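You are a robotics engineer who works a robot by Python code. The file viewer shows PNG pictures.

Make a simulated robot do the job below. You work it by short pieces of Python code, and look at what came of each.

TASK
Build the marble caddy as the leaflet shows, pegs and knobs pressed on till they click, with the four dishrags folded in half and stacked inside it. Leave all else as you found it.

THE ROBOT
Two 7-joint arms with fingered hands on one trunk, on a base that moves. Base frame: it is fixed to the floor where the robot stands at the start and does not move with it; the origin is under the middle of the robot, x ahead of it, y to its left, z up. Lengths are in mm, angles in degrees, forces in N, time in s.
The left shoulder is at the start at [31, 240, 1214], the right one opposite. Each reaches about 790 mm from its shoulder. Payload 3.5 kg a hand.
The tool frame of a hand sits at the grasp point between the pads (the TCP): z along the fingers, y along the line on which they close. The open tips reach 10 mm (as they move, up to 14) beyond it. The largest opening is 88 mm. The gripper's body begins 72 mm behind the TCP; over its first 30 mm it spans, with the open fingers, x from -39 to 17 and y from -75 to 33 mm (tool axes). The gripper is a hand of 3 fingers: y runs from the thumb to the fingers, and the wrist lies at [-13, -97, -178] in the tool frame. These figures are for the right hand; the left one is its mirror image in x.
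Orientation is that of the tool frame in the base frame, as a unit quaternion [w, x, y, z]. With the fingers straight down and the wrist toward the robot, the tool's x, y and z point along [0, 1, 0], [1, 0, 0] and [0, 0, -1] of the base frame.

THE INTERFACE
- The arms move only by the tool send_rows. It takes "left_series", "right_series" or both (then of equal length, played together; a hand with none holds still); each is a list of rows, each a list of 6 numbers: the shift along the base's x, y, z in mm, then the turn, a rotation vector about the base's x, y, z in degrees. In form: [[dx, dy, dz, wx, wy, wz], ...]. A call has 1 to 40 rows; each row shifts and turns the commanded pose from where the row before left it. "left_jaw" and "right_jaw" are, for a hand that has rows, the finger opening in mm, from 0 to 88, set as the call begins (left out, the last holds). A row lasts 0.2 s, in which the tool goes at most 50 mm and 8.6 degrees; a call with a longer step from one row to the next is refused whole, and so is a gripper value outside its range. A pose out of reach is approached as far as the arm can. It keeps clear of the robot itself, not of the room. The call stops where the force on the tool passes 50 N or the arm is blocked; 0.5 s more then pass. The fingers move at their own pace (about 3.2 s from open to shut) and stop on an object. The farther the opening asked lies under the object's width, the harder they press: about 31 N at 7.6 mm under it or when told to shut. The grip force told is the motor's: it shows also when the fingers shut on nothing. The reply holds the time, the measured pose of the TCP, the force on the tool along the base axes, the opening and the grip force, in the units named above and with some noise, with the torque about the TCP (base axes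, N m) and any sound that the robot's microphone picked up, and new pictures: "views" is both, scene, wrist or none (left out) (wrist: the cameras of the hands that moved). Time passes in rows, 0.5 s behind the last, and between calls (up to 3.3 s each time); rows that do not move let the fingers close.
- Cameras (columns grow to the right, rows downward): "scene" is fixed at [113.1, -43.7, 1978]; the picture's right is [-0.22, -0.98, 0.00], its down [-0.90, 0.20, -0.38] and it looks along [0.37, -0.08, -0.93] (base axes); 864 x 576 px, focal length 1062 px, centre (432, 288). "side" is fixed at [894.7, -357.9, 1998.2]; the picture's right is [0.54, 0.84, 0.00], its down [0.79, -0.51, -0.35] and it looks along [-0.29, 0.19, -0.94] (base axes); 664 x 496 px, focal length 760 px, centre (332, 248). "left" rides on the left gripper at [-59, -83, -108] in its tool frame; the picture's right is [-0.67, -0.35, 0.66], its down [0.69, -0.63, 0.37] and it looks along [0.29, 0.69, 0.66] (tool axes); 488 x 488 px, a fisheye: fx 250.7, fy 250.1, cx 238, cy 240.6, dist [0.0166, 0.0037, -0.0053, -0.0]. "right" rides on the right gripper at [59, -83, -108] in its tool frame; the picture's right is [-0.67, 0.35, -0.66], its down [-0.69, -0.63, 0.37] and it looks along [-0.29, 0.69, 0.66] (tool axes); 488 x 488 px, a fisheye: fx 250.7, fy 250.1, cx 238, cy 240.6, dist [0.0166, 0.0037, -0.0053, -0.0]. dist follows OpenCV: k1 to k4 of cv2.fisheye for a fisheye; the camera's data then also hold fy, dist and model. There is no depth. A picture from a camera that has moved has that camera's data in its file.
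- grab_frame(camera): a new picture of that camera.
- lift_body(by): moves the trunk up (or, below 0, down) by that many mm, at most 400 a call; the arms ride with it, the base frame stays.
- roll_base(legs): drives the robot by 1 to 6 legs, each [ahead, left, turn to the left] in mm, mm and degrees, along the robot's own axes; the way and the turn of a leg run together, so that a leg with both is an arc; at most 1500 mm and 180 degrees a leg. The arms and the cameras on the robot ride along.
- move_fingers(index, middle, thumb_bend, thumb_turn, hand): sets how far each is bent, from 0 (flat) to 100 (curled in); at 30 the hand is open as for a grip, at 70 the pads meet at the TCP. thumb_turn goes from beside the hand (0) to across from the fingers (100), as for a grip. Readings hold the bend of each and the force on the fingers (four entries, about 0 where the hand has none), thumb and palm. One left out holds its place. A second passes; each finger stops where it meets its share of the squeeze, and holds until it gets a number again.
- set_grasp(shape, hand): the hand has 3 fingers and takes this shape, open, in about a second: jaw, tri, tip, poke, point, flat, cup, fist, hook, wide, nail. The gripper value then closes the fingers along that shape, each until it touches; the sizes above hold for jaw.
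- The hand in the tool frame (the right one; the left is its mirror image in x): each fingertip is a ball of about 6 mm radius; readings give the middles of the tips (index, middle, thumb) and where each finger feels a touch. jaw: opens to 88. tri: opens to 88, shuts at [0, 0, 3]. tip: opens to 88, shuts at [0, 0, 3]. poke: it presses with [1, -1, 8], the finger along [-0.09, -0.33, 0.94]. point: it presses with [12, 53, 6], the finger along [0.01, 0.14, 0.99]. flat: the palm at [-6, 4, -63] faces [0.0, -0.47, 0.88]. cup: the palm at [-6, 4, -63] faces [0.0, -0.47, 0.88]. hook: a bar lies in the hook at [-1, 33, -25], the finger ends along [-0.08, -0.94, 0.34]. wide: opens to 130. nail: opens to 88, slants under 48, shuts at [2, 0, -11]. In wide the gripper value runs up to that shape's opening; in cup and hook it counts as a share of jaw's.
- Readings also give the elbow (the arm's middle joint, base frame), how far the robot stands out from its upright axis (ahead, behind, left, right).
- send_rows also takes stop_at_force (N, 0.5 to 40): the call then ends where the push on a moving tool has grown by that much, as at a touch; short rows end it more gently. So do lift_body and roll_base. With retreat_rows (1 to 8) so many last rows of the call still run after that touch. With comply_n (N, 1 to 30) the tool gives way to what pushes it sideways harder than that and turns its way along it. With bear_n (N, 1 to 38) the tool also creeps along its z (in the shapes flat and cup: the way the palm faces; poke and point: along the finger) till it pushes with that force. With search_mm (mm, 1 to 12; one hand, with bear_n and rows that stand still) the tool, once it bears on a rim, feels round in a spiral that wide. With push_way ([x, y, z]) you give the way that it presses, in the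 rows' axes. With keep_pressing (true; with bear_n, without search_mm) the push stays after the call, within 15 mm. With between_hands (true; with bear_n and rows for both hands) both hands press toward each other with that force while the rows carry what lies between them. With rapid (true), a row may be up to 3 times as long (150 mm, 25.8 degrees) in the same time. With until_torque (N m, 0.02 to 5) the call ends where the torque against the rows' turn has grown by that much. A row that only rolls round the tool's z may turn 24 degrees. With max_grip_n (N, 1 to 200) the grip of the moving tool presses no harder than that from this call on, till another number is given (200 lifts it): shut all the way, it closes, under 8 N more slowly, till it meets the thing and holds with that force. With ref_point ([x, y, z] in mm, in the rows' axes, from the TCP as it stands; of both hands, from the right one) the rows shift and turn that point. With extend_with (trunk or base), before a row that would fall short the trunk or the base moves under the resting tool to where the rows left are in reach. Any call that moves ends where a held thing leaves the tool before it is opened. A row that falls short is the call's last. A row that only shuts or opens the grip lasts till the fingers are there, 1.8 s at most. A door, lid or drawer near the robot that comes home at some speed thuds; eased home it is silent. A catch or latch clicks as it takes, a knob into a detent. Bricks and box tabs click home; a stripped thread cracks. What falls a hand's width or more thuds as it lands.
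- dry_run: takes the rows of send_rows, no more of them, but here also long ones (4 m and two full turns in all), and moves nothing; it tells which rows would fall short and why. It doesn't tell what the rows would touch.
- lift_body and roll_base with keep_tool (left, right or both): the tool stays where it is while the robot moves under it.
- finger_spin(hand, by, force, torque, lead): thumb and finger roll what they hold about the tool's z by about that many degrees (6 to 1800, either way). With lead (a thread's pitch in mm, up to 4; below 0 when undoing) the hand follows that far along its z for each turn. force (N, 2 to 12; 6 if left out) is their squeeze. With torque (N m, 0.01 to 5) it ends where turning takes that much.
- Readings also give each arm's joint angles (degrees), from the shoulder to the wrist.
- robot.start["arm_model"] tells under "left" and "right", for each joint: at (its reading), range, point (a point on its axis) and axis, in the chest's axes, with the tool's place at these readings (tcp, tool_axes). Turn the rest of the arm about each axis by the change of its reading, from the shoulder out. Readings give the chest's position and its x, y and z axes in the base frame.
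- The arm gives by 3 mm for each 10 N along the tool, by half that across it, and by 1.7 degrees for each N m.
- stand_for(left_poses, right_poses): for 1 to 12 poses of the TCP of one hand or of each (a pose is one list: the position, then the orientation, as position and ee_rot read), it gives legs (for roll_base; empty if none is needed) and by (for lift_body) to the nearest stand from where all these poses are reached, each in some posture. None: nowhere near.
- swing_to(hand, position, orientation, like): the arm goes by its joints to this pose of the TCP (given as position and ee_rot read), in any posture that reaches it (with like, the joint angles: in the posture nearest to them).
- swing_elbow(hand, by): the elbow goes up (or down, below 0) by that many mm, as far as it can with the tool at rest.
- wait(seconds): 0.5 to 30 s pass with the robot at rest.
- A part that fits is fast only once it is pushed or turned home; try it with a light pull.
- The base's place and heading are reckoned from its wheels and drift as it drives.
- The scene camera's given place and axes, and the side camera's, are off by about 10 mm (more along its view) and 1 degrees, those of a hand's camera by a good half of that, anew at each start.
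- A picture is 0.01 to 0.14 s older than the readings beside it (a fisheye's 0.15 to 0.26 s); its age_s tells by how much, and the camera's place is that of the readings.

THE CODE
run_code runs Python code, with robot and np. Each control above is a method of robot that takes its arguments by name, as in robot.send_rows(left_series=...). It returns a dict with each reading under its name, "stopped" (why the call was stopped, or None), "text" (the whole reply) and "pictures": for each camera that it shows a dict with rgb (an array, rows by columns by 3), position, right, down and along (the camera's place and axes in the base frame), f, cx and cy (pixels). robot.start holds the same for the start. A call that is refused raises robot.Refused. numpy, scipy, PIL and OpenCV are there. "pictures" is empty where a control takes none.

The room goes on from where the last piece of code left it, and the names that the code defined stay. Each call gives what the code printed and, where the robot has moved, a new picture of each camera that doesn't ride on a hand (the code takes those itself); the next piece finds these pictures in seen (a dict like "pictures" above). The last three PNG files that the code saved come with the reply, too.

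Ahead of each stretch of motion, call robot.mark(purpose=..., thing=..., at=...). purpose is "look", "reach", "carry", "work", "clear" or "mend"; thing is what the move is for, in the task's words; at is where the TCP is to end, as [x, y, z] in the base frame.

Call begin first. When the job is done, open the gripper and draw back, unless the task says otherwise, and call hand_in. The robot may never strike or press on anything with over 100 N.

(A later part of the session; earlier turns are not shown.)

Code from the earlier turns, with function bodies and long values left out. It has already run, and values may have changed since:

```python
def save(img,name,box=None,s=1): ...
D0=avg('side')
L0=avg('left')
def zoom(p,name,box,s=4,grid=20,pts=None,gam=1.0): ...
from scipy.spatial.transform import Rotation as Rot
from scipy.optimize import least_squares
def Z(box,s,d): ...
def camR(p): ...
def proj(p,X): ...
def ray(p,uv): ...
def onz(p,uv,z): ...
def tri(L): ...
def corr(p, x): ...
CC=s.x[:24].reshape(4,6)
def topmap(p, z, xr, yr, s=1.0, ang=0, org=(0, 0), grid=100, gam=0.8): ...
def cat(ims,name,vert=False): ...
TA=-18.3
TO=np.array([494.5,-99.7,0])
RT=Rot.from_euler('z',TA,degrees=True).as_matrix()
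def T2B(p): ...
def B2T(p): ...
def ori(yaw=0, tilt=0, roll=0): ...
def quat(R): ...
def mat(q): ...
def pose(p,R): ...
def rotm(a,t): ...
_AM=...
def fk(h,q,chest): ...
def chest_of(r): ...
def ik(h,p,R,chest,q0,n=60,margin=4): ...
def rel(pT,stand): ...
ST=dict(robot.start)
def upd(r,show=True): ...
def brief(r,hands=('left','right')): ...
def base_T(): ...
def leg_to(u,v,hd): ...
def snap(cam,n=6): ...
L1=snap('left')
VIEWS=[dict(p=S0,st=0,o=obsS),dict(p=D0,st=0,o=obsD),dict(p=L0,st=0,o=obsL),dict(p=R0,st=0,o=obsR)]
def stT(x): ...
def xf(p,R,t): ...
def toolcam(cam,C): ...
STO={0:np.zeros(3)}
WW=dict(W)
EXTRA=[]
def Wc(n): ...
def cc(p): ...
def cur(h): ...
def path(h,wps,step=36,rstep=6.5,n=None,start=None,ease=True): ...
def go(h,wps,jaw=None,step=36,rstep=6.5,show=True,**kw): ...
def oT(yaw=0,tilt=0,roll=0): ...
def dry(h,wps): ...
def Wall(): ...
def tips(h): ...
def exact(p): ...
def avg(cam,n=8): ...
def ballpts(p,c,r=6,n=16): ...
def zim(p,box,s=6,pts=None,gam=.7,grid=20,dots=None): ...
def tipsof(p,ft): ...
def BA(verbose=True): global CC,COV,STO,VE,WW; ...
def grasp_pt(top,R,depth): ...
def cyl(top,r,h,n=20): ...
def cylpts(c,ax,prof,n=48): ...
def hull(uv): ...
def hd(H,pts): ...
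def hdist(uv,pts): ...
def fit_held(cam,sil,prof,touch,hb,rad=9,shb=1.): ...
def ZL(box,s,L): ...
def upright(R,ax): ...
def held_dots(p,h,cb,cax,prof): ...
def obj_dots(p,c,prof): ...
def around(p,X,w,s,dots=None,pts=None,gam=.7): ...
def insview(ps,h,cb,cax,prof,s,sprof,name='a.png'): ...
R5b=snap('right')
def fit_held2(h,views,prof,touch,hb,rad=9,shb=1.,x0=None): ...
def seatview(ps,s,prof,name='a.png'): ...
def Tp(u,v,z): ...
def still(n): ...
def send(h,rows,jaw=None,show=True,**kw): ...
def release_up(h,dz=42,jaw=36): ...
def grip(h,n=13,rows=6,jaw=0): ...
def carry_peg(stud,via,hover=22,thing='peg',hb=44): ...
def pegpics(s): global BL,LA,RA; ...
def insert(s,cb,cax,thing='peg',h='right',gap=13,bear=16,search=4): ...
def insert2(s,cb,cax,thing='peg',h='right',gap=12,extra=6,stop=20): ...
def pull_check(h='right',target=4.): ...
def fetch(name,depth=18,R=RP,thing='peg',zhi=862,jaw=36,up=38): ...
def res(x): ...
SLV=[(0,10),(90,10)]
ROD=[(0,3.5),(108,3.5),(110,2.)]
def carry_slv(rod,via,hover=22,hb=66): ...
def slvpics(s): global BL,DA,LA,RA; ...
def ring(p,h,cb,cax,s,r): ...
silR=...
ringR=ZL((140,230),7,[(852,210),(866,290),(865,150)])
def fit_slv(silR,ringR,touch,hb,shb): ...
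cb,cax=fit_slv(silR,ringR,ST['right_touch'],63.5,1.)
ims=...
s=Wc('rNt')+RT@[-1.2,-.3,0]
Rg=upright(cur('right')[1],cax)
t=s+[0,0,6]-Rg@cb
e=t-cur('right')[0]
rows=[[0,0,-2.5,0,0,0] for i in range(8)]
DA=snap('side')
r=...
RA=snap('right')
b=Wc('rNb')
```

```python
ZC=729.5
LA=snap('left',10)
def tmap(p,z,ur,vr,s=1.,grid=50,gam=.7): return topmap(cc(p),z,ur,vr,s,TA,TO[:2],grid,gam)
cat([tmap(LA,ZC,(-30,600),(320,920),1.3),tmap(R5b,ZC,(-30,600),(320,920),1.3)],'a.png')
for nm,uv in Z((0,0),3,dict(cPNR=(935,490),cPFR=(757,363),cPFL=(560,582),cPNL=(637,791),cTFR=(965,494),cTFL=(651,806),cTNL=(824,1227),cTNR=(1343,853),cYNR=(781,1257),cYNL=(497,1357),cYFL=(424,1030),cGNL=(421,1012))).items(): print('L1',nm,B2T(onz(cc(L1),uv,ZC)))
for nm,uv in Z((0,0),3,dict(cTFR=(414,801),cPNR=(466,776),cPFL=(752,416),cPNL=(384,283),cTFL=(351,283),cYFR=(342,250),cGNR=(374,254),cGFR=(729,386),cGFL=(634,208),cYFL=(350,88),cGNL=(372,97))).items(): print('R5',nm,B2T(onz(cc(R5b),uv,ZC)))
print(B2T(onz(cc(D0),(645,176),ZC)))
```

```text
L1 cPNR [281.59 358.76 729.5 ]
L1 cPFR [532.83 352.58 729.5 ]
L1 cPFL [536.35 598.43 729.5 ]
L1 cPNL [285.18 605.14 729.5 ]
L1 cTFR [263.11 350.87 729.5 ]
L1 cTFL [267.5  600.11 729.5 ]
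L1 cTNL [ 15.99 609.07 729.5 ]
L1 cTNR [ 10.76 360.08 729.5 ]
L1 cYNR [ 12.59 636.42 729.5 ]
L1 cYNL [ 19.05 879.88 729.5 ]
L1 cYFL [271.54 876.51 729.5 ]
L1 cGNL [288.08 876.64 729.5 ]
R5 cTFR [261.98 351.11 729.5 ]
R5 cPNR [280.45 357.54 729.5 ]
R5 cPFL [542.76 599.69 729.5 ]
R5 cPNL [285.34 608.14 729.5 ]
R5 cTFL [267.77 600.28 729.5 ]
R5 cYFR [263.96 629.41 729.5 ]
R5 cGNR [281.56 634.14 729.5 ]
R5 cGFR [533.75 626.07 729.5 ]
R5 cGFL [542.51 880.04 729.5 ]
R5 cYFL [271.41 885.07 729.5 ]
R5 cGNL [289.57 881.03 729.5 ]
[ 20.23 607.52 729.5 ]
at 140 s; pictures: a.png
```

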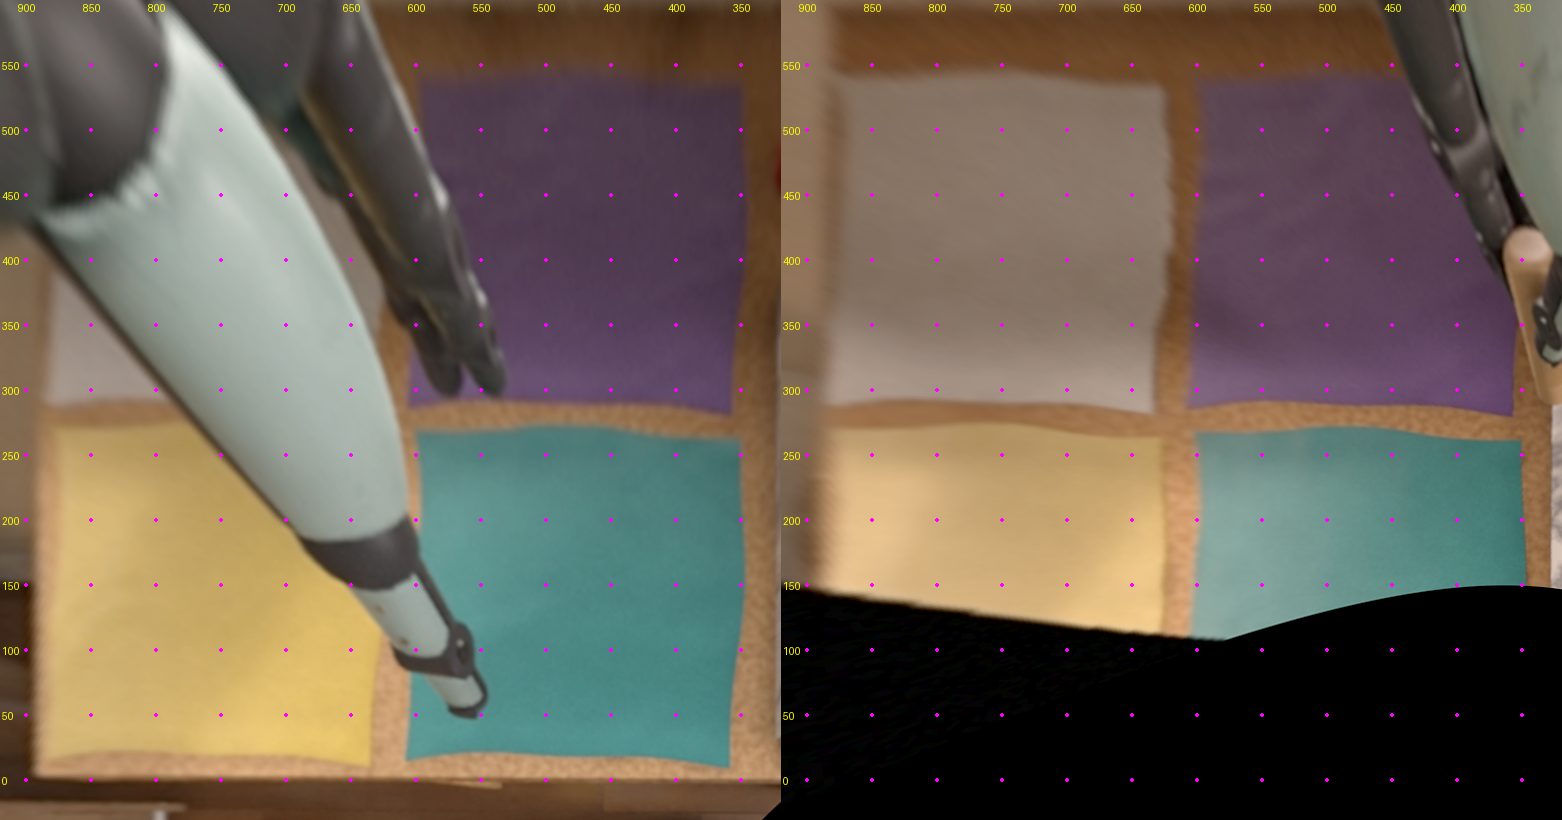

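```python
SA=snap('scene'); DA=snap('side')
cat([zim(SA,(0,380,240,470),4,gam=1.3),zim(DA,(310,0,570,230),3.5)],'a.png',True)
cat([topmap(cc(LA),0,(-900,700),(0,1900),.5,TA,TO[:2],100),topmap(cc(L0),0,(-900,700),(0,1900),.5,TA,TO[:2],100)],'b.png')
print(base_T())
```

```text
(np.float64(-291.16514478434027), np.float64(276.24742254492463), -0.8999999999999986)
at 140 s; pictures: a.png, b.png
```

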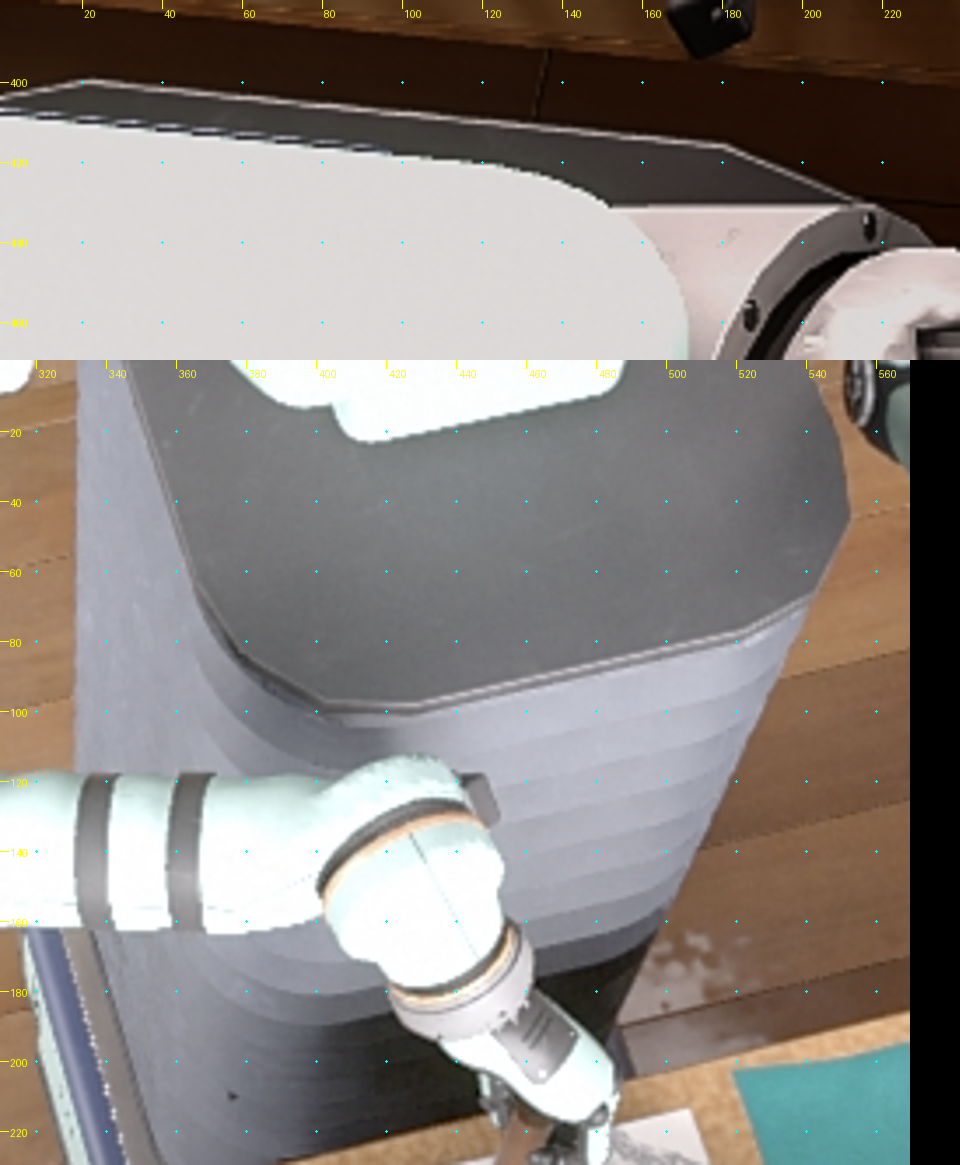

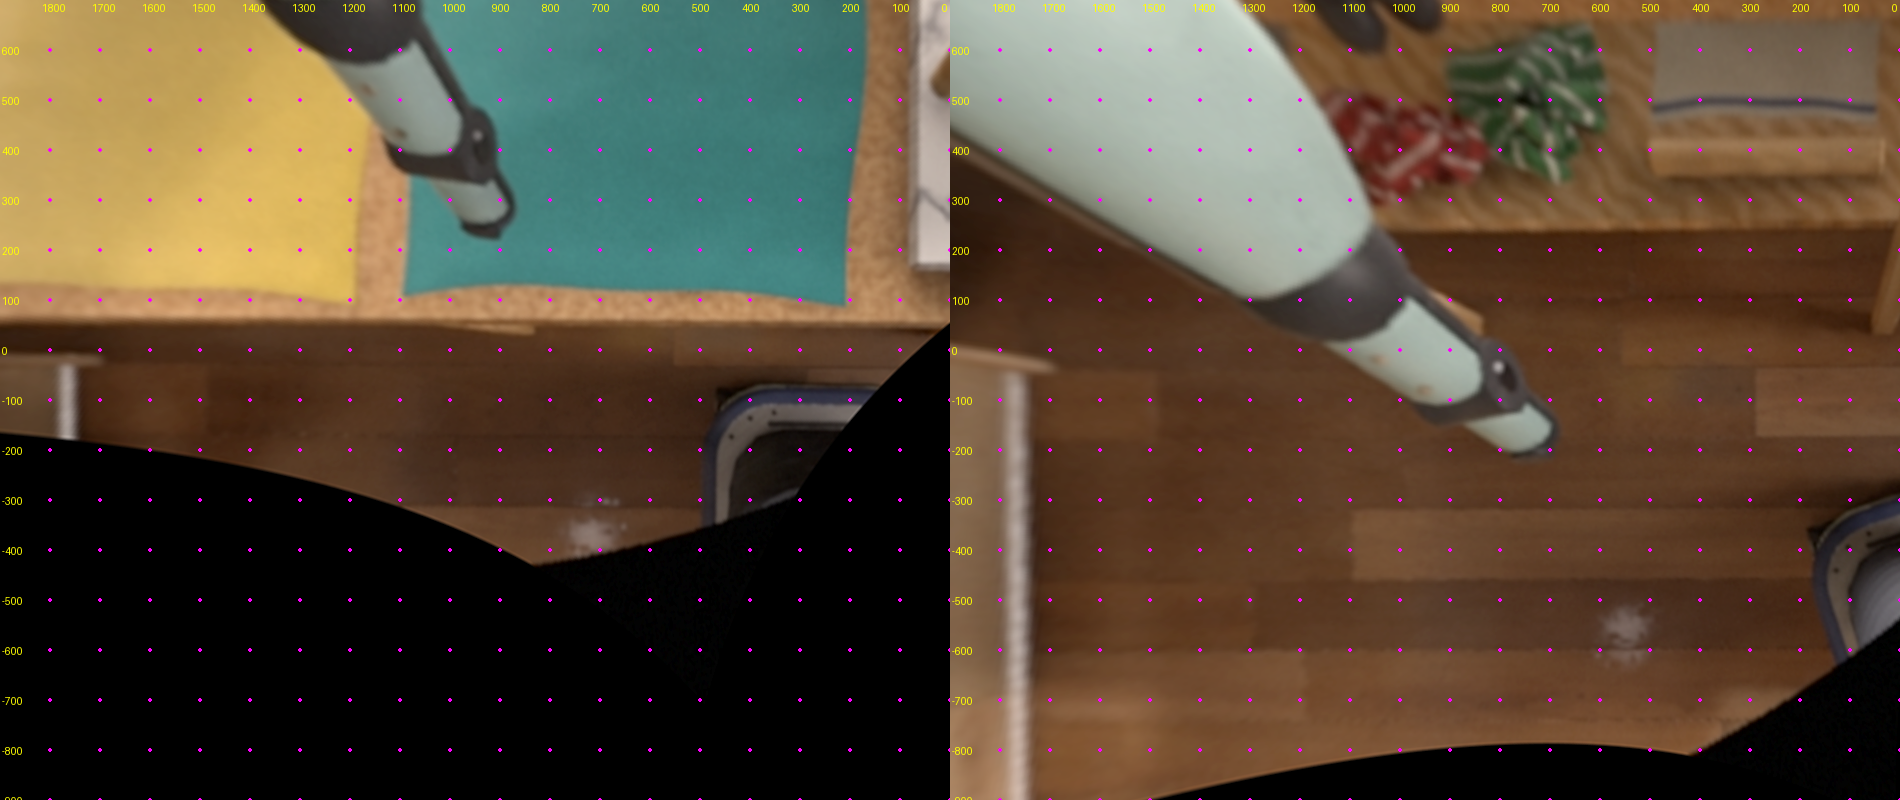

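```python
for a,b in(((180,416),(426,98.5)),((22,400),(520,78))):
    X=tri([(cc(SA),a),(cc(DA),b)]); print(B2T(X),proj(cc(SA),X),proj(cc(DA),X))
print(B2T(onz(cc(DA),(115,50),0)),B2T(onz(cc(DA),(300,22),0)))
# guessed trunk model, in robot axes
def chest_guess(lift):
    x=np.interp(-lift,[0,100,200,291],[-6.5,30,85,150]); pit=np.interp(-lift,[0,100,200,291],[-4.2,5,18,32])
    return np.array([x,0,1215.4+lift]),Rot.from_euler('y',pit,degrees=True).as_matrix()
def chest_T(stand,lift,fn=None):
    p,R=(fn or chest_guess)(lift); Rz=Rot.from_euler('z',stand[2],degrees=True).as_matrix()
    return Rz@p+[stand[0],stand[1],0],Rz@R
SEEDS={'left':[[-2,2,-8,139,36,-118,47],[30,40,20,90,30,-90,0],[30,60,40,80,90,-60,0],[40,20,0,60,-40,90,0],[20,50,30,100,-90,90,60]],
       'right':[[19,-8,-8,122,30,-124,50],[30,40,20,90,30,-90,0],[30,60,40,80,90,-60,0],[40,20,0,60,-40,90,0],[20,50,30,100,-90,90,60]]}
def feas(h,p,R,ch,seeds=None):
    best=None
    for q0 in seeds or SEEDS[h][:3]:
        q,e,pts=ik(h,np.array(p,float),R,ch,q0,n=50)
        m=np.minimum(q-_AM[h]['rng'][:,0],_AM[h]['rng'][:,1]-q).min()
        sc=(e>1,e if e>1 else -m)
        if best is None or sc<best[0]: best=(sc,q,e,pts)
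    return best[1:]
def show(h,p,yaw,stand,lift,tilt=0,roll=0):
    q,e,pts=feas(h,p,ori(yaw,tilt,roll),chest_T(stand,lift)); return f"{h[0]} e={e:.0f} q={q.round().astype(int).tolist()} elb={pts[3].round().astype(int).tolist()}"
print(ST['right_joint angles'],B2T(ST['right_elbow']))
for stand,lift in(((-290,276,0),0),((-290,276,0),-100),((-280,400,-30),-100),((-280,450,-45),-100)):
    print('stand',stand,lift)
    for v,z in((280,950),(170,765)):
        print(' ',v,z,'Lfar-90',show('left',(305,v,z),-90,stand,lift),'|| Rnear-90',show('right',(95,v,z),-90,stand,lift))
        print(' ',v,z,'Lnear-90',show('left',(95,v,z),-90,stand,lift),'|| Rfar+90',show('right',(305,v,z),90,stand,lift))
        print(' ',v,z,'Lnear+90',show('left',(95,v,z),90,stand,lift),'|| Rnear+90',show('right',(95,v,z),90,stand,lift))
```

```text
[-120.01  195.41  955.74] [[181.21 416.25]] [[426.72  98.26]]
[-117.85  355.12  954.52] [[ 23.37 400.31]] [[520.79  77.68]]
[-1068.78  -408.85     0.  ] [-1020.9    176.64    -0.  ]
[21.1, 34.1, -55.9, 121.6, 34.6, -79.7, 52.8] [-152.42 -104.44  968.  ]
stand (-290, 276, 0) 0
  280 950 Lfar-90 l e=0 q=[68, 6, -30, 27, 103, -91, -44] elb=[47, 470, 1149] || Rnear-90 r e=92 q=[10, -19, -37, 101, 21, -160, 168] elb=[-173, 152, 953]
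  280 950 Lnear-90 l e=0 q=[37, 26, -42, 108, 97, -95, 4] elb=[-33, 608, 1031] || Rfar+90 r e=0 q=[69, 5, -30, 24, 102, -90, -45] elb=[47, 90, 1154]
  280 950 Lnear+90 l e=89 q=[9, -19, -36, 102, 20, -160, 168] elb=[-175, 400, 952] || Rnear+90 r e=0 q=[38, 25, -43, 107, 96, -95, 5] elb=[-29, -51, 1032]
  170 765 Lfar-90 l e=70 q=[51, -10, -24, 25, 71, -60, -58] elb=[1, 394, 1096] || Rnear-90 r e=0 q=[8, -19, -19, 77, 5, -139, 160] elb=[-176, 142, 948]
  170 765 Lnear-90 l e=0 q=[29, 0, -48, 69, 70, -71, -25] elb=[-79, 483, 975] || Rfar+90 r e=33 q=[50, 5, -3, 21, 73, -82, -71] elb=[31, 60, 1102]
  170 765 Lnear+90 l e=87 q=[27, -19, -41, 55, 32, -123, 168] elb=[-106, 389, 988] || Rnear+90 r e=0 q=[10, 17, -23, 89, 84, -95, -38] elb=[-157, -39, 943]
stand (-290, 276, 0) -100
  280 950 Lfar-90 l e=0 q=[75, 22, -37, 60, 116, -100, -16] elb=[91, 537, 1053] || Rnear-90 r e=141 q=[13, -19, -45, 120, 4, -160, 157] elb=[-169, 156, 840]
  280 950 Lnear-90 l e=0 q=[62, 39, -44, 121, 109, -92, 22] elb=[52, 636, 1017] || Rfar+90 r e=0 q=[76, 21, -37, 59, 115, -100, -16] elb=[92, 21, 1054]
  280 950 Lnear+90 l e=138 q=[13, -19, -45, 121, 3, -160, 156] elb=[-170, 396, 840] || Rnear+90 r e=0 q=[63, 38, -45, 120, 108, -92, 23] elb=[56, -77, 1017]
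  170 765 Lfar-90 l e=11 q=[73, -8, -17, 21, 77, -77, -49] elb=[60, 381, 1045] || Rnear-90 r e=25 q=[8, -19, -25, 106, 12, -160, 162] elb=[-185, 147, 834]
  170 765 Lnear-90 l e=0 q=[41, 9, -49, 95, 75, -88, 2] elb=[-23, 515, 878] || Rfar+90 r e=0 q=[55, 20, -25, 52, 101, -96, -43] elb=[43, -11, 953]
  170 765 Lnear+90 l e=124 q=[19, -19, -41, 94, 32, -160, 168] elb=[-142, 394, 847] || Rnear+90 r e=0 q=[14, 12, -11, 114, 96, -128, -10] elb=[-139, -15, 825]
stand (-280, 400, -30) -100
  280 950 Lfar-90 l e=0 q=[54, 49, -25, 93, 109, -96, 9] elb=[193, 611, 1018] || Rnear-90 r e=2 q=[152, -4, -122, 89, 160, -82, 168] elb=[-94, 253, 1320]
  280 950 Lnear-90 l e=0 q=[37, 19, -13, 136, 115, -149, 65] elb=[105, 535, 888] || Rfar+90 r e=38 q=[93, -14, 10, 21, 75, -110, -45] elb=[-17, 165, 1146]
  280 950 Lnear+90 l e=163 q=[7, -19, -35, 127, -4, -160, 167] elb=[-130, 458, 835] || Rnear+90 r e=0 q=[73, 21, -49, 97, 124, -99, -6] elb=[-83, -8, 1029]
  170 765 Lfar-90 l e=0 q=[51, 20, -26, 62, 81, -78, -16] elb=[142, 494, 936] || Rnear-90 r e=0 q=[25, -19, -32, 88, 20, -155, 150] elb=[-185, 209, 856]
  170 765 Lnear-90 l e=0 q=[32, 19, -41, 106, 62, -87, 23] elb=[77, 542, 865] || Rfar+90 r e=62 q=[74, -6, -8, 21, 76, -95, -67] elb=[-29, 118, 1055]
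  170 765 Lnear+90 l e=151 q=[24, -19, -17, 92, 28, -160, 168] elb=[-66, 420, 852] || Rnear+90 r e=0 q=[45, 18, -38, 84, 109, -109, -34] elb=[-169, 6, 905]
stand (-280, 450, -45) -100
  280 950 Lfar-90 l e=0 q=[39, 61, -13, 102, 109, -94, 15] elb=[225, 625, 1017] || Rnear-90 r e=0 q=[146, -7, -112, 79, 149, -90, 166] elb=[-120, 254, 1291]
  280 950 Lnear-90 l e=6 q=[32, 23, -4, 140, 123, -160, 80] elb=[130, 516, 881] || Rfar+90 r e=92 q=[96, -15, -39, 21, 117, -98, -53] elb=[-80, 210, 1130]
  280 950 Lnear+90 l e=168 q=[11, -19, -23, 128, -7, -160, 168] elb=[-106, 458, 836] || Rnear+90 r e=0 q=[80, 8, -52, 78, 131, -105, -21] elb=[-140, 59, 1050]
  170 765 Lfar-90 l e=0 q=[40, 31, -17, 74, 79, -79, -7] elb=[170, 512, 919] || Rnear-90 r e=0 q=[39, -19, -39, 73, 27, -143, 145] elb=[-195, 215, 887]
  170 765 Lnear-90 l e=0 q=[19, 11, -21, 110, 55, -99, 19] elb=[40, 523, 831] || Rfar+90 r e=117 q=[76, -15, -16, 21, 74, -90, -71] elb=[-94, 164, 1059]
  170 765 Lnear+90 l e=148 q=[33, -19, 5, 84, 24, -160, 168] elb=[-37, 387, 870] || Rnear+90 r e=0 q=[59, 3, -41, 56, 112, -112, -51] elb=[-179, 83, 950]
at 140 s; pictures: none, as the robot has not moved
```

```python
RR=oT(90); RL=oT(-90)
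def path2(wl,wr,step=36,rstep=6.5,startl=None,startr=None,ease=True):
    n=max(len(path('left',wl,step,rstep,start=startl,ease=ease)),len(path('right',wr,step,rstep,start=startr,ease=ease)))
    return path('left',wl,step,rstep,n=n,start=startl,ease=ease),path('right',wr,step,rstep,n=n,start=startr,ease=ease)
def send2(L,Rr,jl=None,jr=None,show=True,**kw):
    a=dict(left_series=L,right_series=Rr)
    if jl is not None: a['left_jaw']=jl
    if jr is not None: a['right_jaw']=jr
    r=upd(robot.send_rows(**a,**kw),False)
    if show: brief(r); print('  elbows',B2T(ST['left_elbow']).round(),B2T(ST['right_elbow']).round(),'q',ST['left_joint angles'],ST['right_joint angles'])
    return r
def dry2(L,Rr): return robot.dry_run(left_series=L,right_series=Rr)['text'].split('\n')[0:2]
p,R=cur('right')
wr=[(p+[0,0,68],R),(Tp(75,245,900),oT(50)),(Tp(205,350,910),RR)]; wl=[(Tp(35,385,910),RL)]
L,Rr=path2(wl,wr); L=still(2)+L; Rr=still(2)+Rr
print(len(L),dry2(L,Rr))
for lift in(-100,-130,-160):
  stand=(-288,380,0); print(lift)
  for nm,l,r_ in(('pick',(29,478,738),(251,476,738)),('up',(29,478,945),(251,476,945)),('hi',(88,285,945),(309,285,945)),('lo',(88,170,762),(309,170,762)),('purple',(299,476,738),None)):
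    print('  ',nm,show('left',l,-90,stand,lift),show('right',r_,90,stand,lift) if r_ else '')
```

```text
19 ['every row is in reach', 'left fingertips at the last pose, as now bent (base frame): [[628.0, 210.0, 910.0], [641.0, 205.0, 909.0], [664.0, 302.0, 911.0]]']
-100
   pick l e=0 q=[1, 9, -15, 123, 88, -125, -15] elb=[-213, 660, 813] r e=0 q=[59, 0, -37, 47, 85, -77, -34] elb=[38, 204, 947]
   up l e=1 q=[33, 20, -9, 140, 146, -159, 57] elb=[-40, 698, 877] r e=0 q=[77, 14, -43, 68, 108, -92, -5] elb=[92, 162, 1045]
   hi l e=0 q=[70, 23, -52, 111, 100, -90, 28] elb=[82, 650, 1021] r e=0 q=[69, 32, -32, 66, 122, -107, -18] elb=[78, 59, 1041]
   lo l e=0 q=[49, -6, -54, 76, 68, -79, 2] elb=[-8, 530, 905] r e=0 q=[52, 28, -18, 48, 106, -104, -50] elb=[36, 50, 958]
   purple l e=0 q=[53, 18, -24, 51, 97, -93, -46] elb=[38, 657, 941] 
-130
   pick l e=0 q=[5, 12, -15, 131, 93, -129, -5] elb=[-193, 675, 783] r e=0 q=[61, 6, -40, 61, 87, -81, -23] elb=[57, 179, 910]
   up l e=0 q=[-34, 143, 49, 139, 150, -26, -36] elb=[-60, 796, 1276] r e=0 q=[83, 19, -44, 74, 111, -93, 2] elb=[114, 152, 1030]
   hi l e=0 q=[80, 26, -52, 114, 103, -90, 34] elb=[109, 650, 1019] r e=0 q=[75, 37, -34, 73, 126, -107, -12] elb=[95, 43, 1023]
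   lo l e=0 q=[61, 0, -60, 84, 73, -77, 13] elb=[40, 545, 899] r e=0 q=[53, 34, -20, 62, 112, -106, -41] elb=[39, 22, 923]
   purple l e=0 q=[54, 24, -27, 64, 102, -96, -36] elb=[47, 685, 906] 
-160
   pick l e=0 q=[11, 18, -16, 138, 99, -130, 6] elb=[-161, 704, 758] r e=0 q=[65, 11, -42, 71, 90, -84, -13] elb=[80, 161, 882]
   up l e=0 q=[-55, 132, 83, 140, 134, -46, -7] elb=[-43, 842, 1186] r e=0 q=[90, 22, -45, 79, 114, -95, 7] elb=[135, 145, 1016]
   hi l e=0 q=[90, 30, -53, 117, 108, -88, 39] elb=[134, 650, 1025] r e=0 q=[80, 42, -34, 78, 130, -108, -7] elb=[111, 31, 1008]
   lo l e=0 q=[68, 2, -61, 90, 75, -81, 21] elb=[70, 547, 881] r e=0 q=[55, 40, -21, 72, 117, -107, -33] elb=[47, -2, 898]
   purple l e=0 q=[57, 30, -29, 75, 106, -97, -27] elb=[61, 709, 879]
at 140 s; pictures: scene, side
```

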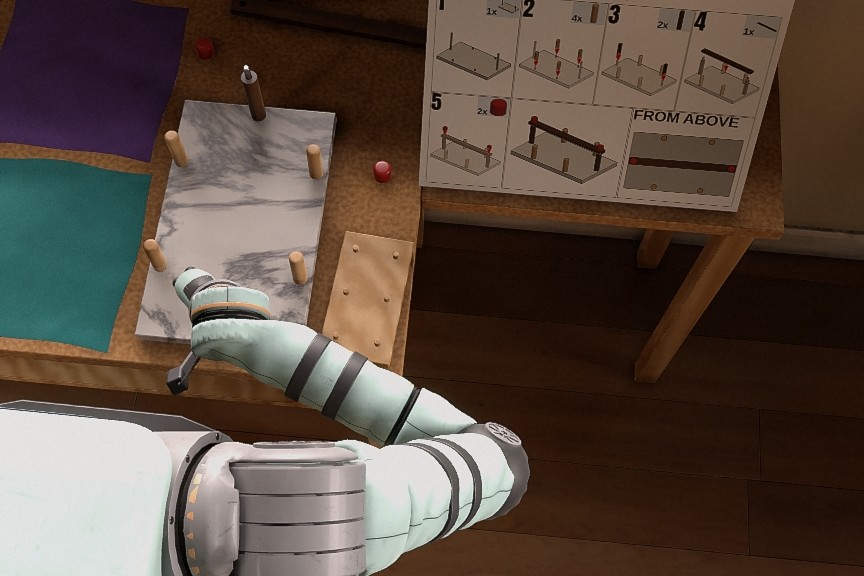

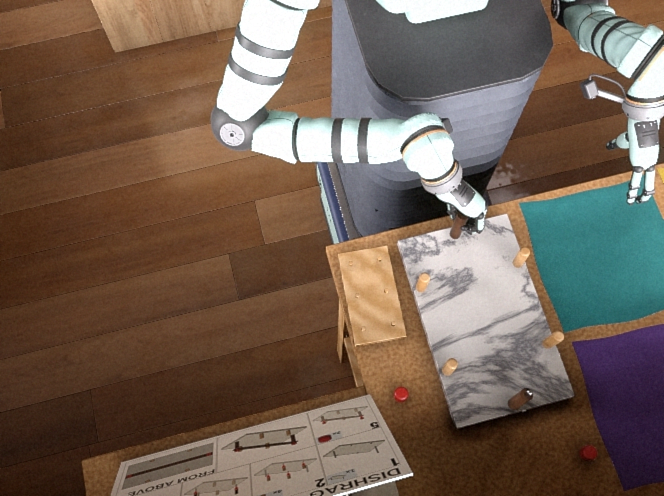

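```python
robot.mark(purpose='reach',thing='teal dishrag',at=Tp(251,476,738).tolist())
r=send2(L,Rr,34,34)
if not r['stopped']:
    r=upd(robot.roll_base(legs=[leg_to(-288,380,0)])); print(base_T())
    c0=chest_of(ST)
    r=upd(robot.lift_body(by=-100)); print(r['text'])
```

```text
t 145.9 stopped: None ["left joints allow a turn about the tool's z of: [240.0, -110.0]", "right joints allow a turn about the tool's z of: [120.0, -40.0]"]
  left pos [647.6, 254.7, 911.5] T [ 34.1 384.5 911.5] F [0.7, 2.1, -1.5] M [-0.31, 0.06, -0.04] gap 33.7 grip 0.0
  right pos [798.6, 167.5, 909.7] T [204.8 349.2 909.7] F [0.4, -0.7, 0.6] M [0.07, 0.1, -0.14] gap 33.0 grip 0.1
  elbows [-151.  644.  958.] [  19.   42. 1073.] q [17.8, 28.2, -19.9, 125.2, 101.6, -115.6, 0.6] [61.8, 13.1, -46.9, 67.0, 96.9, -80.8, -18.7]
t 147.7 stopped: None []
  left pos [682.9, 357.4, 911.7] T [ 35.3 493.1 911.7] F [0.6, 0.4, -2.4] M [-0.18, 0.13, -0.02] gap 33.7 grip 0.1
  right pos [835.5, 272.0, 909.7] T [207.  460.  909.7] F [0.0, -0.6, -0.1] M [-0.05, -0.09, -0.19] gap 33.0 grip 0.0
(np.float64(-285.53679675304653), np.float64(383.4356760918438), 0.10000000000000142)
t 149.4 stopped: None []
  left pos [682.3, 357.4, 812.9] T [ 34.8 493.  812.9] F [0.4, 1.1, -2.7] M [-0.16, 0.05, -0.01] gap 33.7 grip 0.1
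  right pos [835.0, 271.5, 811.2] T [206.7 459.3 811.2] F [-0.2, -0.9, -0.4] M [0.16, -0.01, -0.02] gap 33.0 grip 0.0
time: 149.4
left_position: [682.3, 357.4, 812.9]
left_ee_rot: [0.001, 0.988, -0.154, 0.002]
left_contact_force: [0.4, 1.1, -2.7]
left_moment: [-0.16, 0.05, -0.01]
left_finger_gap: 33.7
left_gripper_force: 0.1
left_shape: jaw
left_bend: [55.0, 54.0, 55.0, 100.0]
left_finger forces: [0.0, 0.1, 0.0, 0.0, 0.0, 0.0]
left_fingertips: [[-5.5, 22.8, 2.9], [8.4, 23.3, 2.6], [-0.8, -24.2, 3.4]]
left_joint angles: [39.8, 60.6, -46.9, 134.5, 92.6, -71.1, -0.2]
left_elbow: [696.0, 732.0, 978.0]
right_position: [835.0, 271.5, 811.2]
right_ee_rot: [0.003, 0.151, 0.988, -0.002]
right_contact_force: [-0.2, -0.9, -0.4]
right_moment: [0.16, -0.01, -0.02]
right_finger_gap: 33.0
right_gripper_force: 0.0
right_shape: jaw
right_bend: [56.0, 55.0, 55.0, 100.0]
right_finger forces: [0.0, 0.0, 0.1, 0.0, 0.1, 0.1]
right_fingertips: [[5.4, 21.9, 2.9], [-8.9, 22.3, 2.9], [0.0, -24.0, 3.1]]
right_joint angles: [66.6, 19.5, -50.4, 79.5, 95.9, -79.4, -9.8]
right_elbow: [589.0, 1.0, 963.0]
trunk travel left (down, up): [-191.0, 263.0]
robot x, y, heading: [343.7, 353.7, -18.2]
stands out: [560.0, 260.0, 540.0, 330.0]
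chest position: [367.5, 344.9, 1112.3]
chest axes: [[0.9341, -0.3049, -0.1855], [0.3102, 0.9507, -0.0009], [0.1766, -0.0567, 0.9827]]
at 149 s; pictures: scene, side
```

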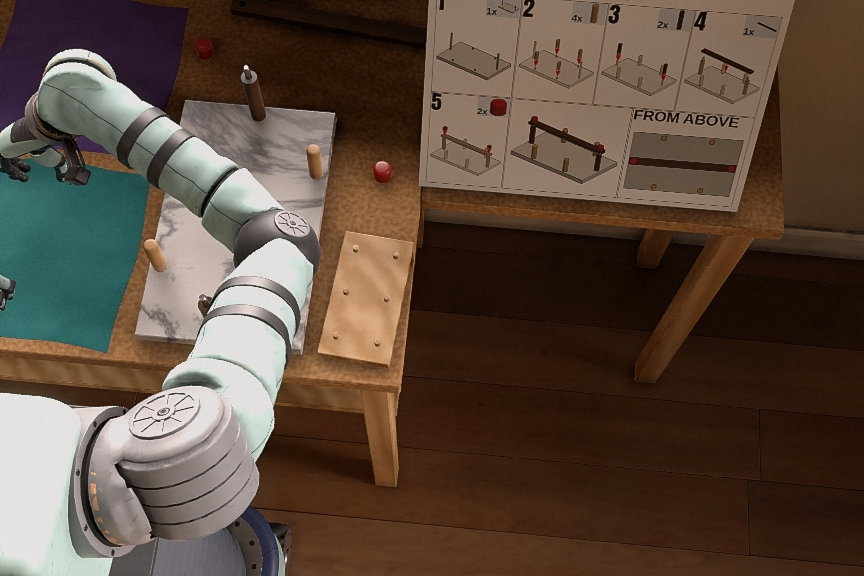

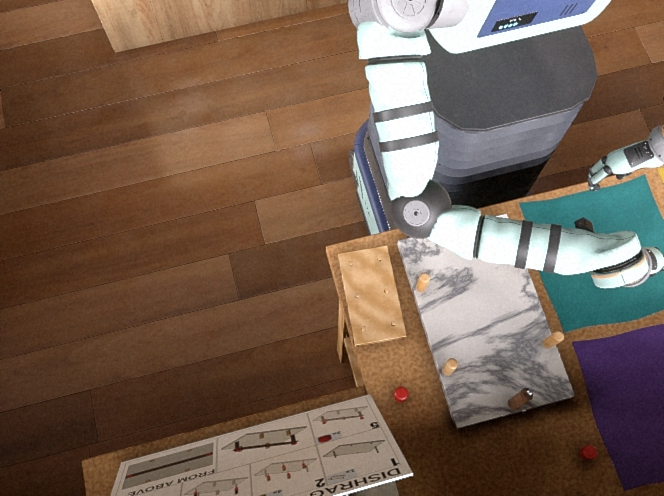

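```python
STO[2]=STO[1].copy(); CUR=2
RA=snap('right'); LA=snap('left')
cat([zim(LA,(0,0,488,488),2,pts=proj(cc(LA),Wall()),grid=40),zim(RA,(0,0,488,488),2,pts=proj(cc(RA),Wall()),grid=40)],'a.png')
cat([tmap(LA,ZC,(-30,400),(250,700),1.8),tmap(RA,ZC,(-30,400),(250,700),1.8)],'b.png')
```

```text
at 149 s; pictures: a.png, b.png
```

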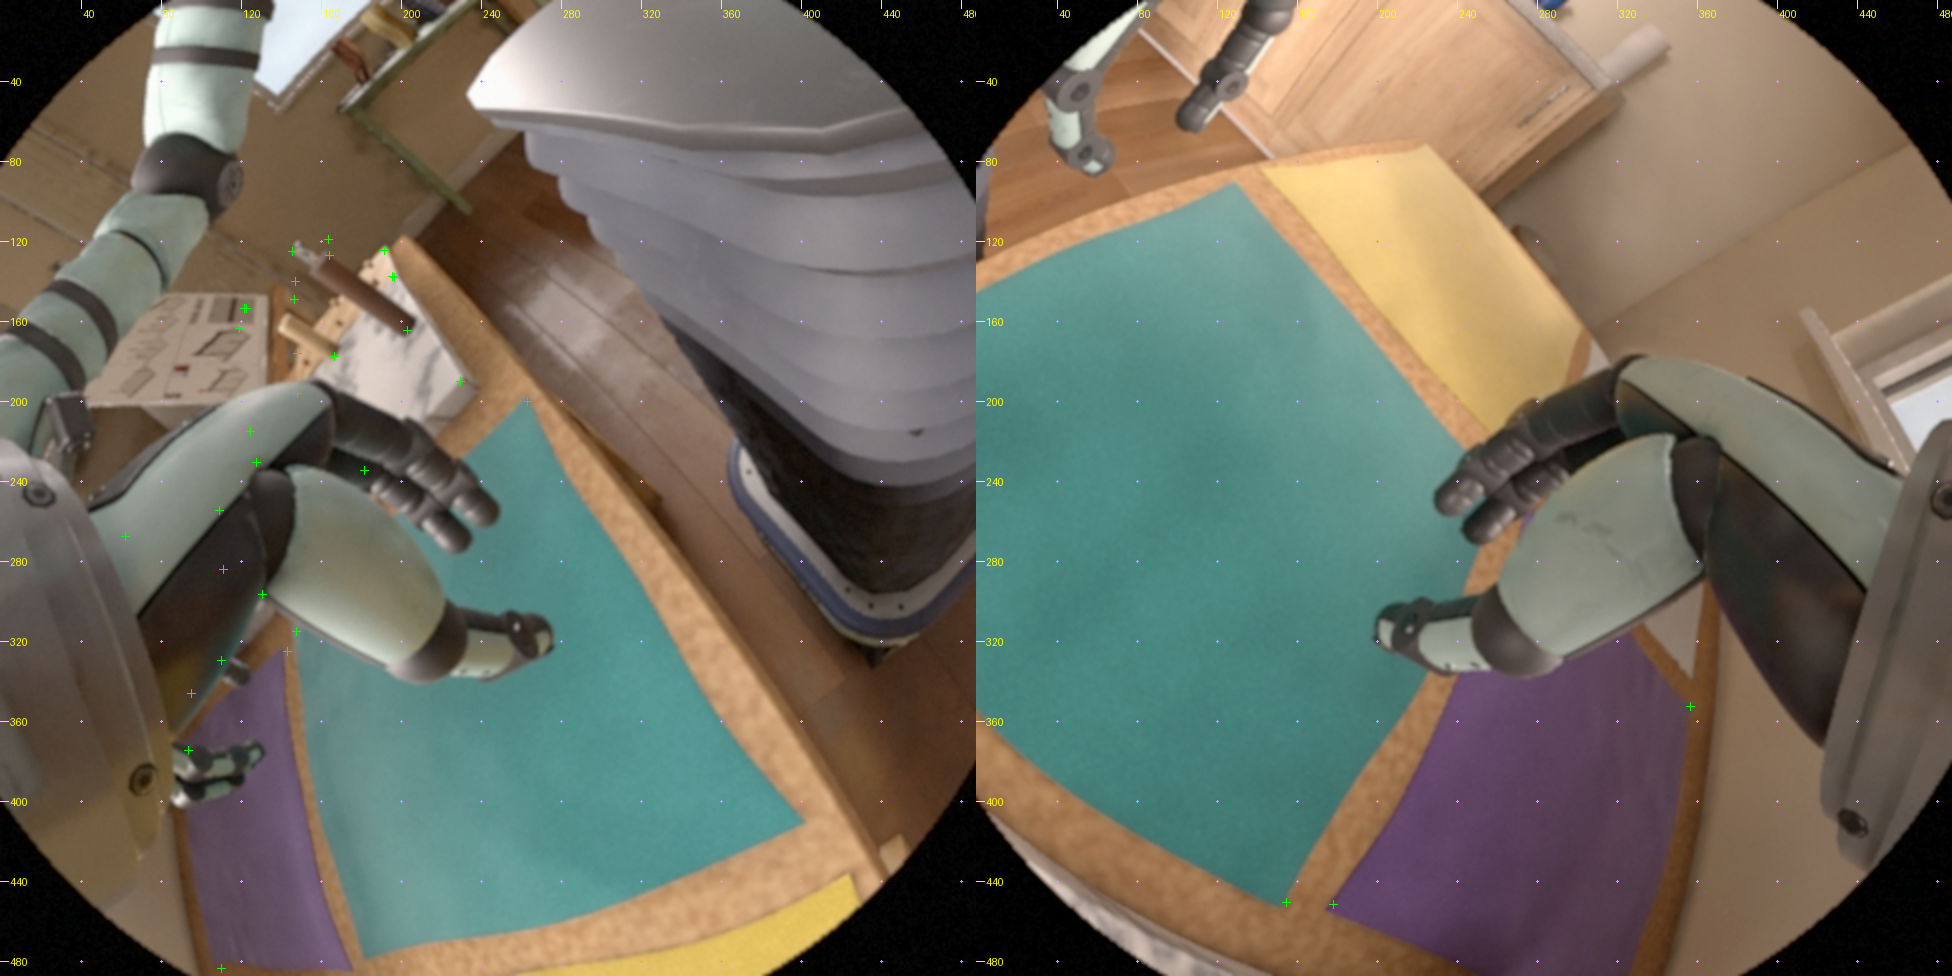

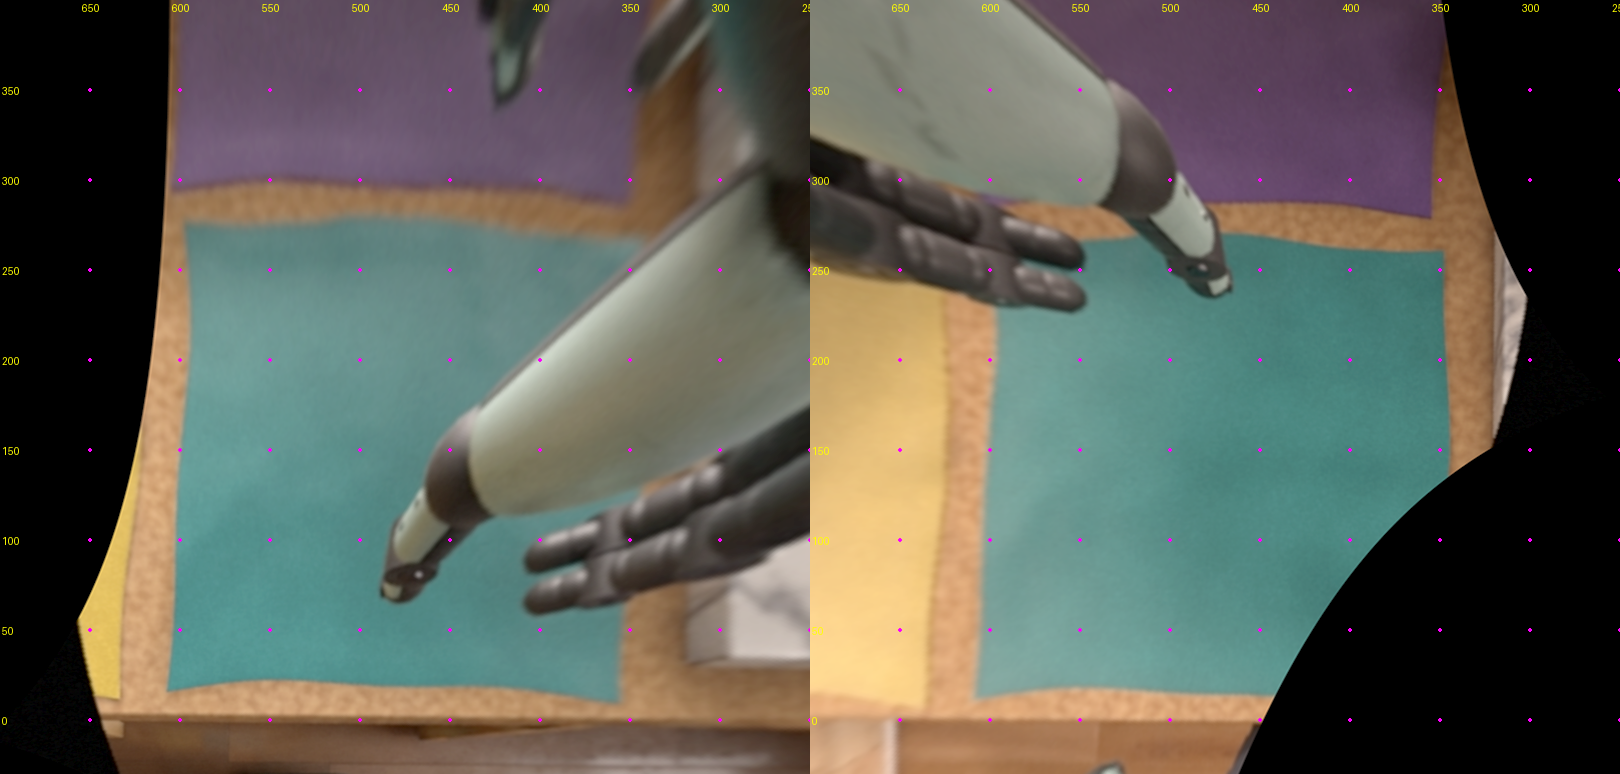

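```python
def M(p,d,ur,vr,s,z=ZC,xo=0):
    return {k:tuple(proj(cc(p),Tp(ur[1]-v[1]/s,vr[1]-(v[0]-xo)/s,z))[0]) for k,v in d.items()}
oL=M(LA,dict(cTNR=(620,703),cTNL=(167,692),cTFL=(184,222),cPNL=(172,192),cPNR=(629,206),cYNR=(120,699)),(-30,400),(250,700),1.8)
oL.update(Z((0,0),2,dict(pNL=(464,380),rNt=(296,246))))
oR=M(RA,dict(cTFR=(634,251),cPNR=(622,219),cTNL=(164,698),cYNR=(114,708)),(-30,400),(250,700),1.8); oR.update(Z((0,0),2,dict(cPFL=(713,704))))
VIEWS[5]['o'].update(Z((0,0),3,dict(cTFL=(651,806),cTNL=(824,1227),cYNR=(781,1257))))
VIEWS[8]['o'].update(Z((0,0),3,dict(cPNL=(384,283),cTFL=(351,283))))
VIEWS+=[dict(p=LA,st=2,o=oL),dict(p=RA,st=2,o=oR)]
WW.pop('vR2',None)
EXTRA.append(('sFRb',1,Wc('sFRb')*[0,0,0]+[0,0,749.6],[1e3,1e3,.5]))
BA()
for n in WW:
    if n[0] in 'crsp': print(n,B2T(Wc(n)))
```

```text
[[ -2.04   0.06  -2.39   0.46   0.59  -0.15]
 [  9.89   3.13 -19.23   0.18   0.13   0.19]
 [ -1.8    2.43  -1.06  -0.06   0.27  -0.22]
 [  0.3    5.63   5.26   0.16  -0.01  -0.59]]
[[0.   0.   0.  ]
 [3.59 6.37 0.55]
 [7.2  7.6  0.67]]
cost 133.47053006933555 9
scene 0 rms 0.23 [ 0.  0.  0. -0.  0. -0.] []
side 0 rms 0.24 [-0.  0.  0.  0. -0. -0.] []
left 0 rms 0.35 [ 0.23  0.04  0.06 -0.05  0.04  0.07] []
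right 0 rms 0.47 [ 0.09  0.02 -0.36  0.02 -0.04  0.04] [('pFR', [0.3, 1.3])]
right 1 rms 0.47 [ 0.46  0.27 -0.42 -0.01  0.04 -0.01] []
left 1 rms 0.6 [ 0.14 -0.11 -0.62 -0.01 -0.02  0.07] [('pFL', [-1.3, 0.6]), ('rFb', [0.3, 1.5])]
right 1 rms 0.74 [-0.31 -0.37 -0.19  0.06  0.02  0.04] [('cPFR', [1.2, 1.1]), ('gNL', [0.1, 1.3]), ('kL', [1.9, -0.4]), ('rFt', [-0.6, -1.5]), ('sNLb', [-1.2, 1.3])]
right 1 rms 0.26 [ 0.06 -0.42  0.15  0.03 -0.01 -0.04] []
right 1 rms 0.26 [ 0.17 -0.22  0.32  0.07 -0.01 -0.04] []
left 2 rms 0.53 [ 0.2   0.08  0.25  0.08  0.06 -0.22] []
right 2 rms 0.64 [-0.23  0.11  0.35 -0.06  0.01 -0.04] [('cPFL', [0.4, 1.6])]
cPFL [536.74 595.36 730.75]
cPFR [529.65 347.17 730.75]
cPNL [282.79 602.58 731.23]
cPNR [277.85 355.3  730.66]
cTFL [265.65 596.3  731.2 ]
cTFR [259.3  348.45 731.  ]
cTNL [ 14.22 605.86 730.92]
cTNR [  8.24 357.93 731.16]
cYNR [ 10.24 631.58 731.56]
pFL [366.88 319.48 749.71]
pFR [364.86 115.24 749.8 ]
pNL [ 29.46 322.56 749.08]
pNR [ 27.14 116.67 749.74]
rFb [352.57 217.79 749.97]
rFt [352.78 217.73 859.9 ]
rNb [ 41.95 219.72 749.78]
rNt [ 42.15 219.43 859.87]
sFLb [273.15 307.45 750.06]
sFRb [271.56 129.   749.73]
sNLb [122.79 308.55 749.98]
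sNRb [121.21 130.44 749.78]
at 149 s; pictures: none, as the robot has not moved
```

```python
pl=Tp(30,480,744); pr=Tp(251,472,744)
RLk=oT(-92); RRk=oT(88)
L,Rr=path2([(pl+[0,0,25],RLk),(pl,RLk)],[(pr+[0,0,25],RRk),(pr,RRk)],step=22)
print(dry2(L,Rr))
r=send2(L,Rr); print(pl-cur('left')[0],pr-cur('right')[0])
r=send2(still(5),still(5),bear_n=4); print(ST['left_finger forces'],ST['right_finger forces'],ST.get('left_touch'),ST.get('right_touch'))
RA=snap('right',3); LA=snap('left',3)
cat([zim(LA,(0,0,488,488),1.6,grid=0),zim(RA,(0,0,488,488),1.6,grid=0)],'a.png')
```

```text
['every row is in reach', 'left fingertips at the last pose, as now bent (base frame): [[661.0, 327.0, 740.0], [675.0, 322.0, 740.0], [682.0, 369.0, 740.0]]']
t 151.1 stopped: None ["left joints allow a turn about the tool's z of: [240.0, -130.0]", "right joints allow a turn about the tool's z of: [120.0, -20.0]"]
  left pos [673.8, 346.4, 743.2] T [ 30.2 479.8 743.2] F [0.3, 1.0, -1.8] M [-0.25, 0.0, 0.02] gap 33.7 grip 0.0
  right pos [881.0, 269.6, 742.2] T [251.  472.  742.2] F [0.8, -0.9, 0.3] M [0.0, 0.24, -0.07] gap 33.0 grip 0.1
  elbows [-83. 834. 936.] [ 51. 177. 954.] q [34.5, 53.4, -52.1, 125.7, 85.1, -67.7, -9.7] [67.1, 9.3, -48.4, 53.9, 93.7, -71.4, -28.1]
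[-0.1  0.2  0.8] [0.01 0.02 1.8 ]
t 152.5 stopped: None ["left joints allow a turn about the tool's z of: [240.0, -130.0]", "right joints allow a turn about the tool's z of: [120.0, -20.0]"]
  left pos [673.6, 346.1, 741.4] T [ 30.1 479.5 741.4] F [0.6, 2.0, 3.8] M [-0.44, 0.0, 0.08] gap 35.7 grip 0.1
  right pos [880.6, 269.8, 740.4] T [250.6 472.  740.4] F [-0.8, -1.0, 4.9] M [0.08, 0.19, 0.1] gap 34.3 grip 0.0
  elbows [-84. 832. 935.] [ 51. 179. 953.] q [34.4, 53.2, -52.1, 125.3, 84.9, -67.4, -10.1] [67.0, 9.0, -48.3, 53.2, 93.8, -71.2, -28.8]
[0.0, 0.0, 0.0, 0.1, 0.1, 0.0] [0.0, 0.0, 0.1, 0.0, 0.0, 0.0] None [[2.7, 8.7, 2.9], [-7.4, 7.0, 2.9], [-1.7, -9.2, 3.1]]
at 153 s; pictures: scene, side, a.png
```

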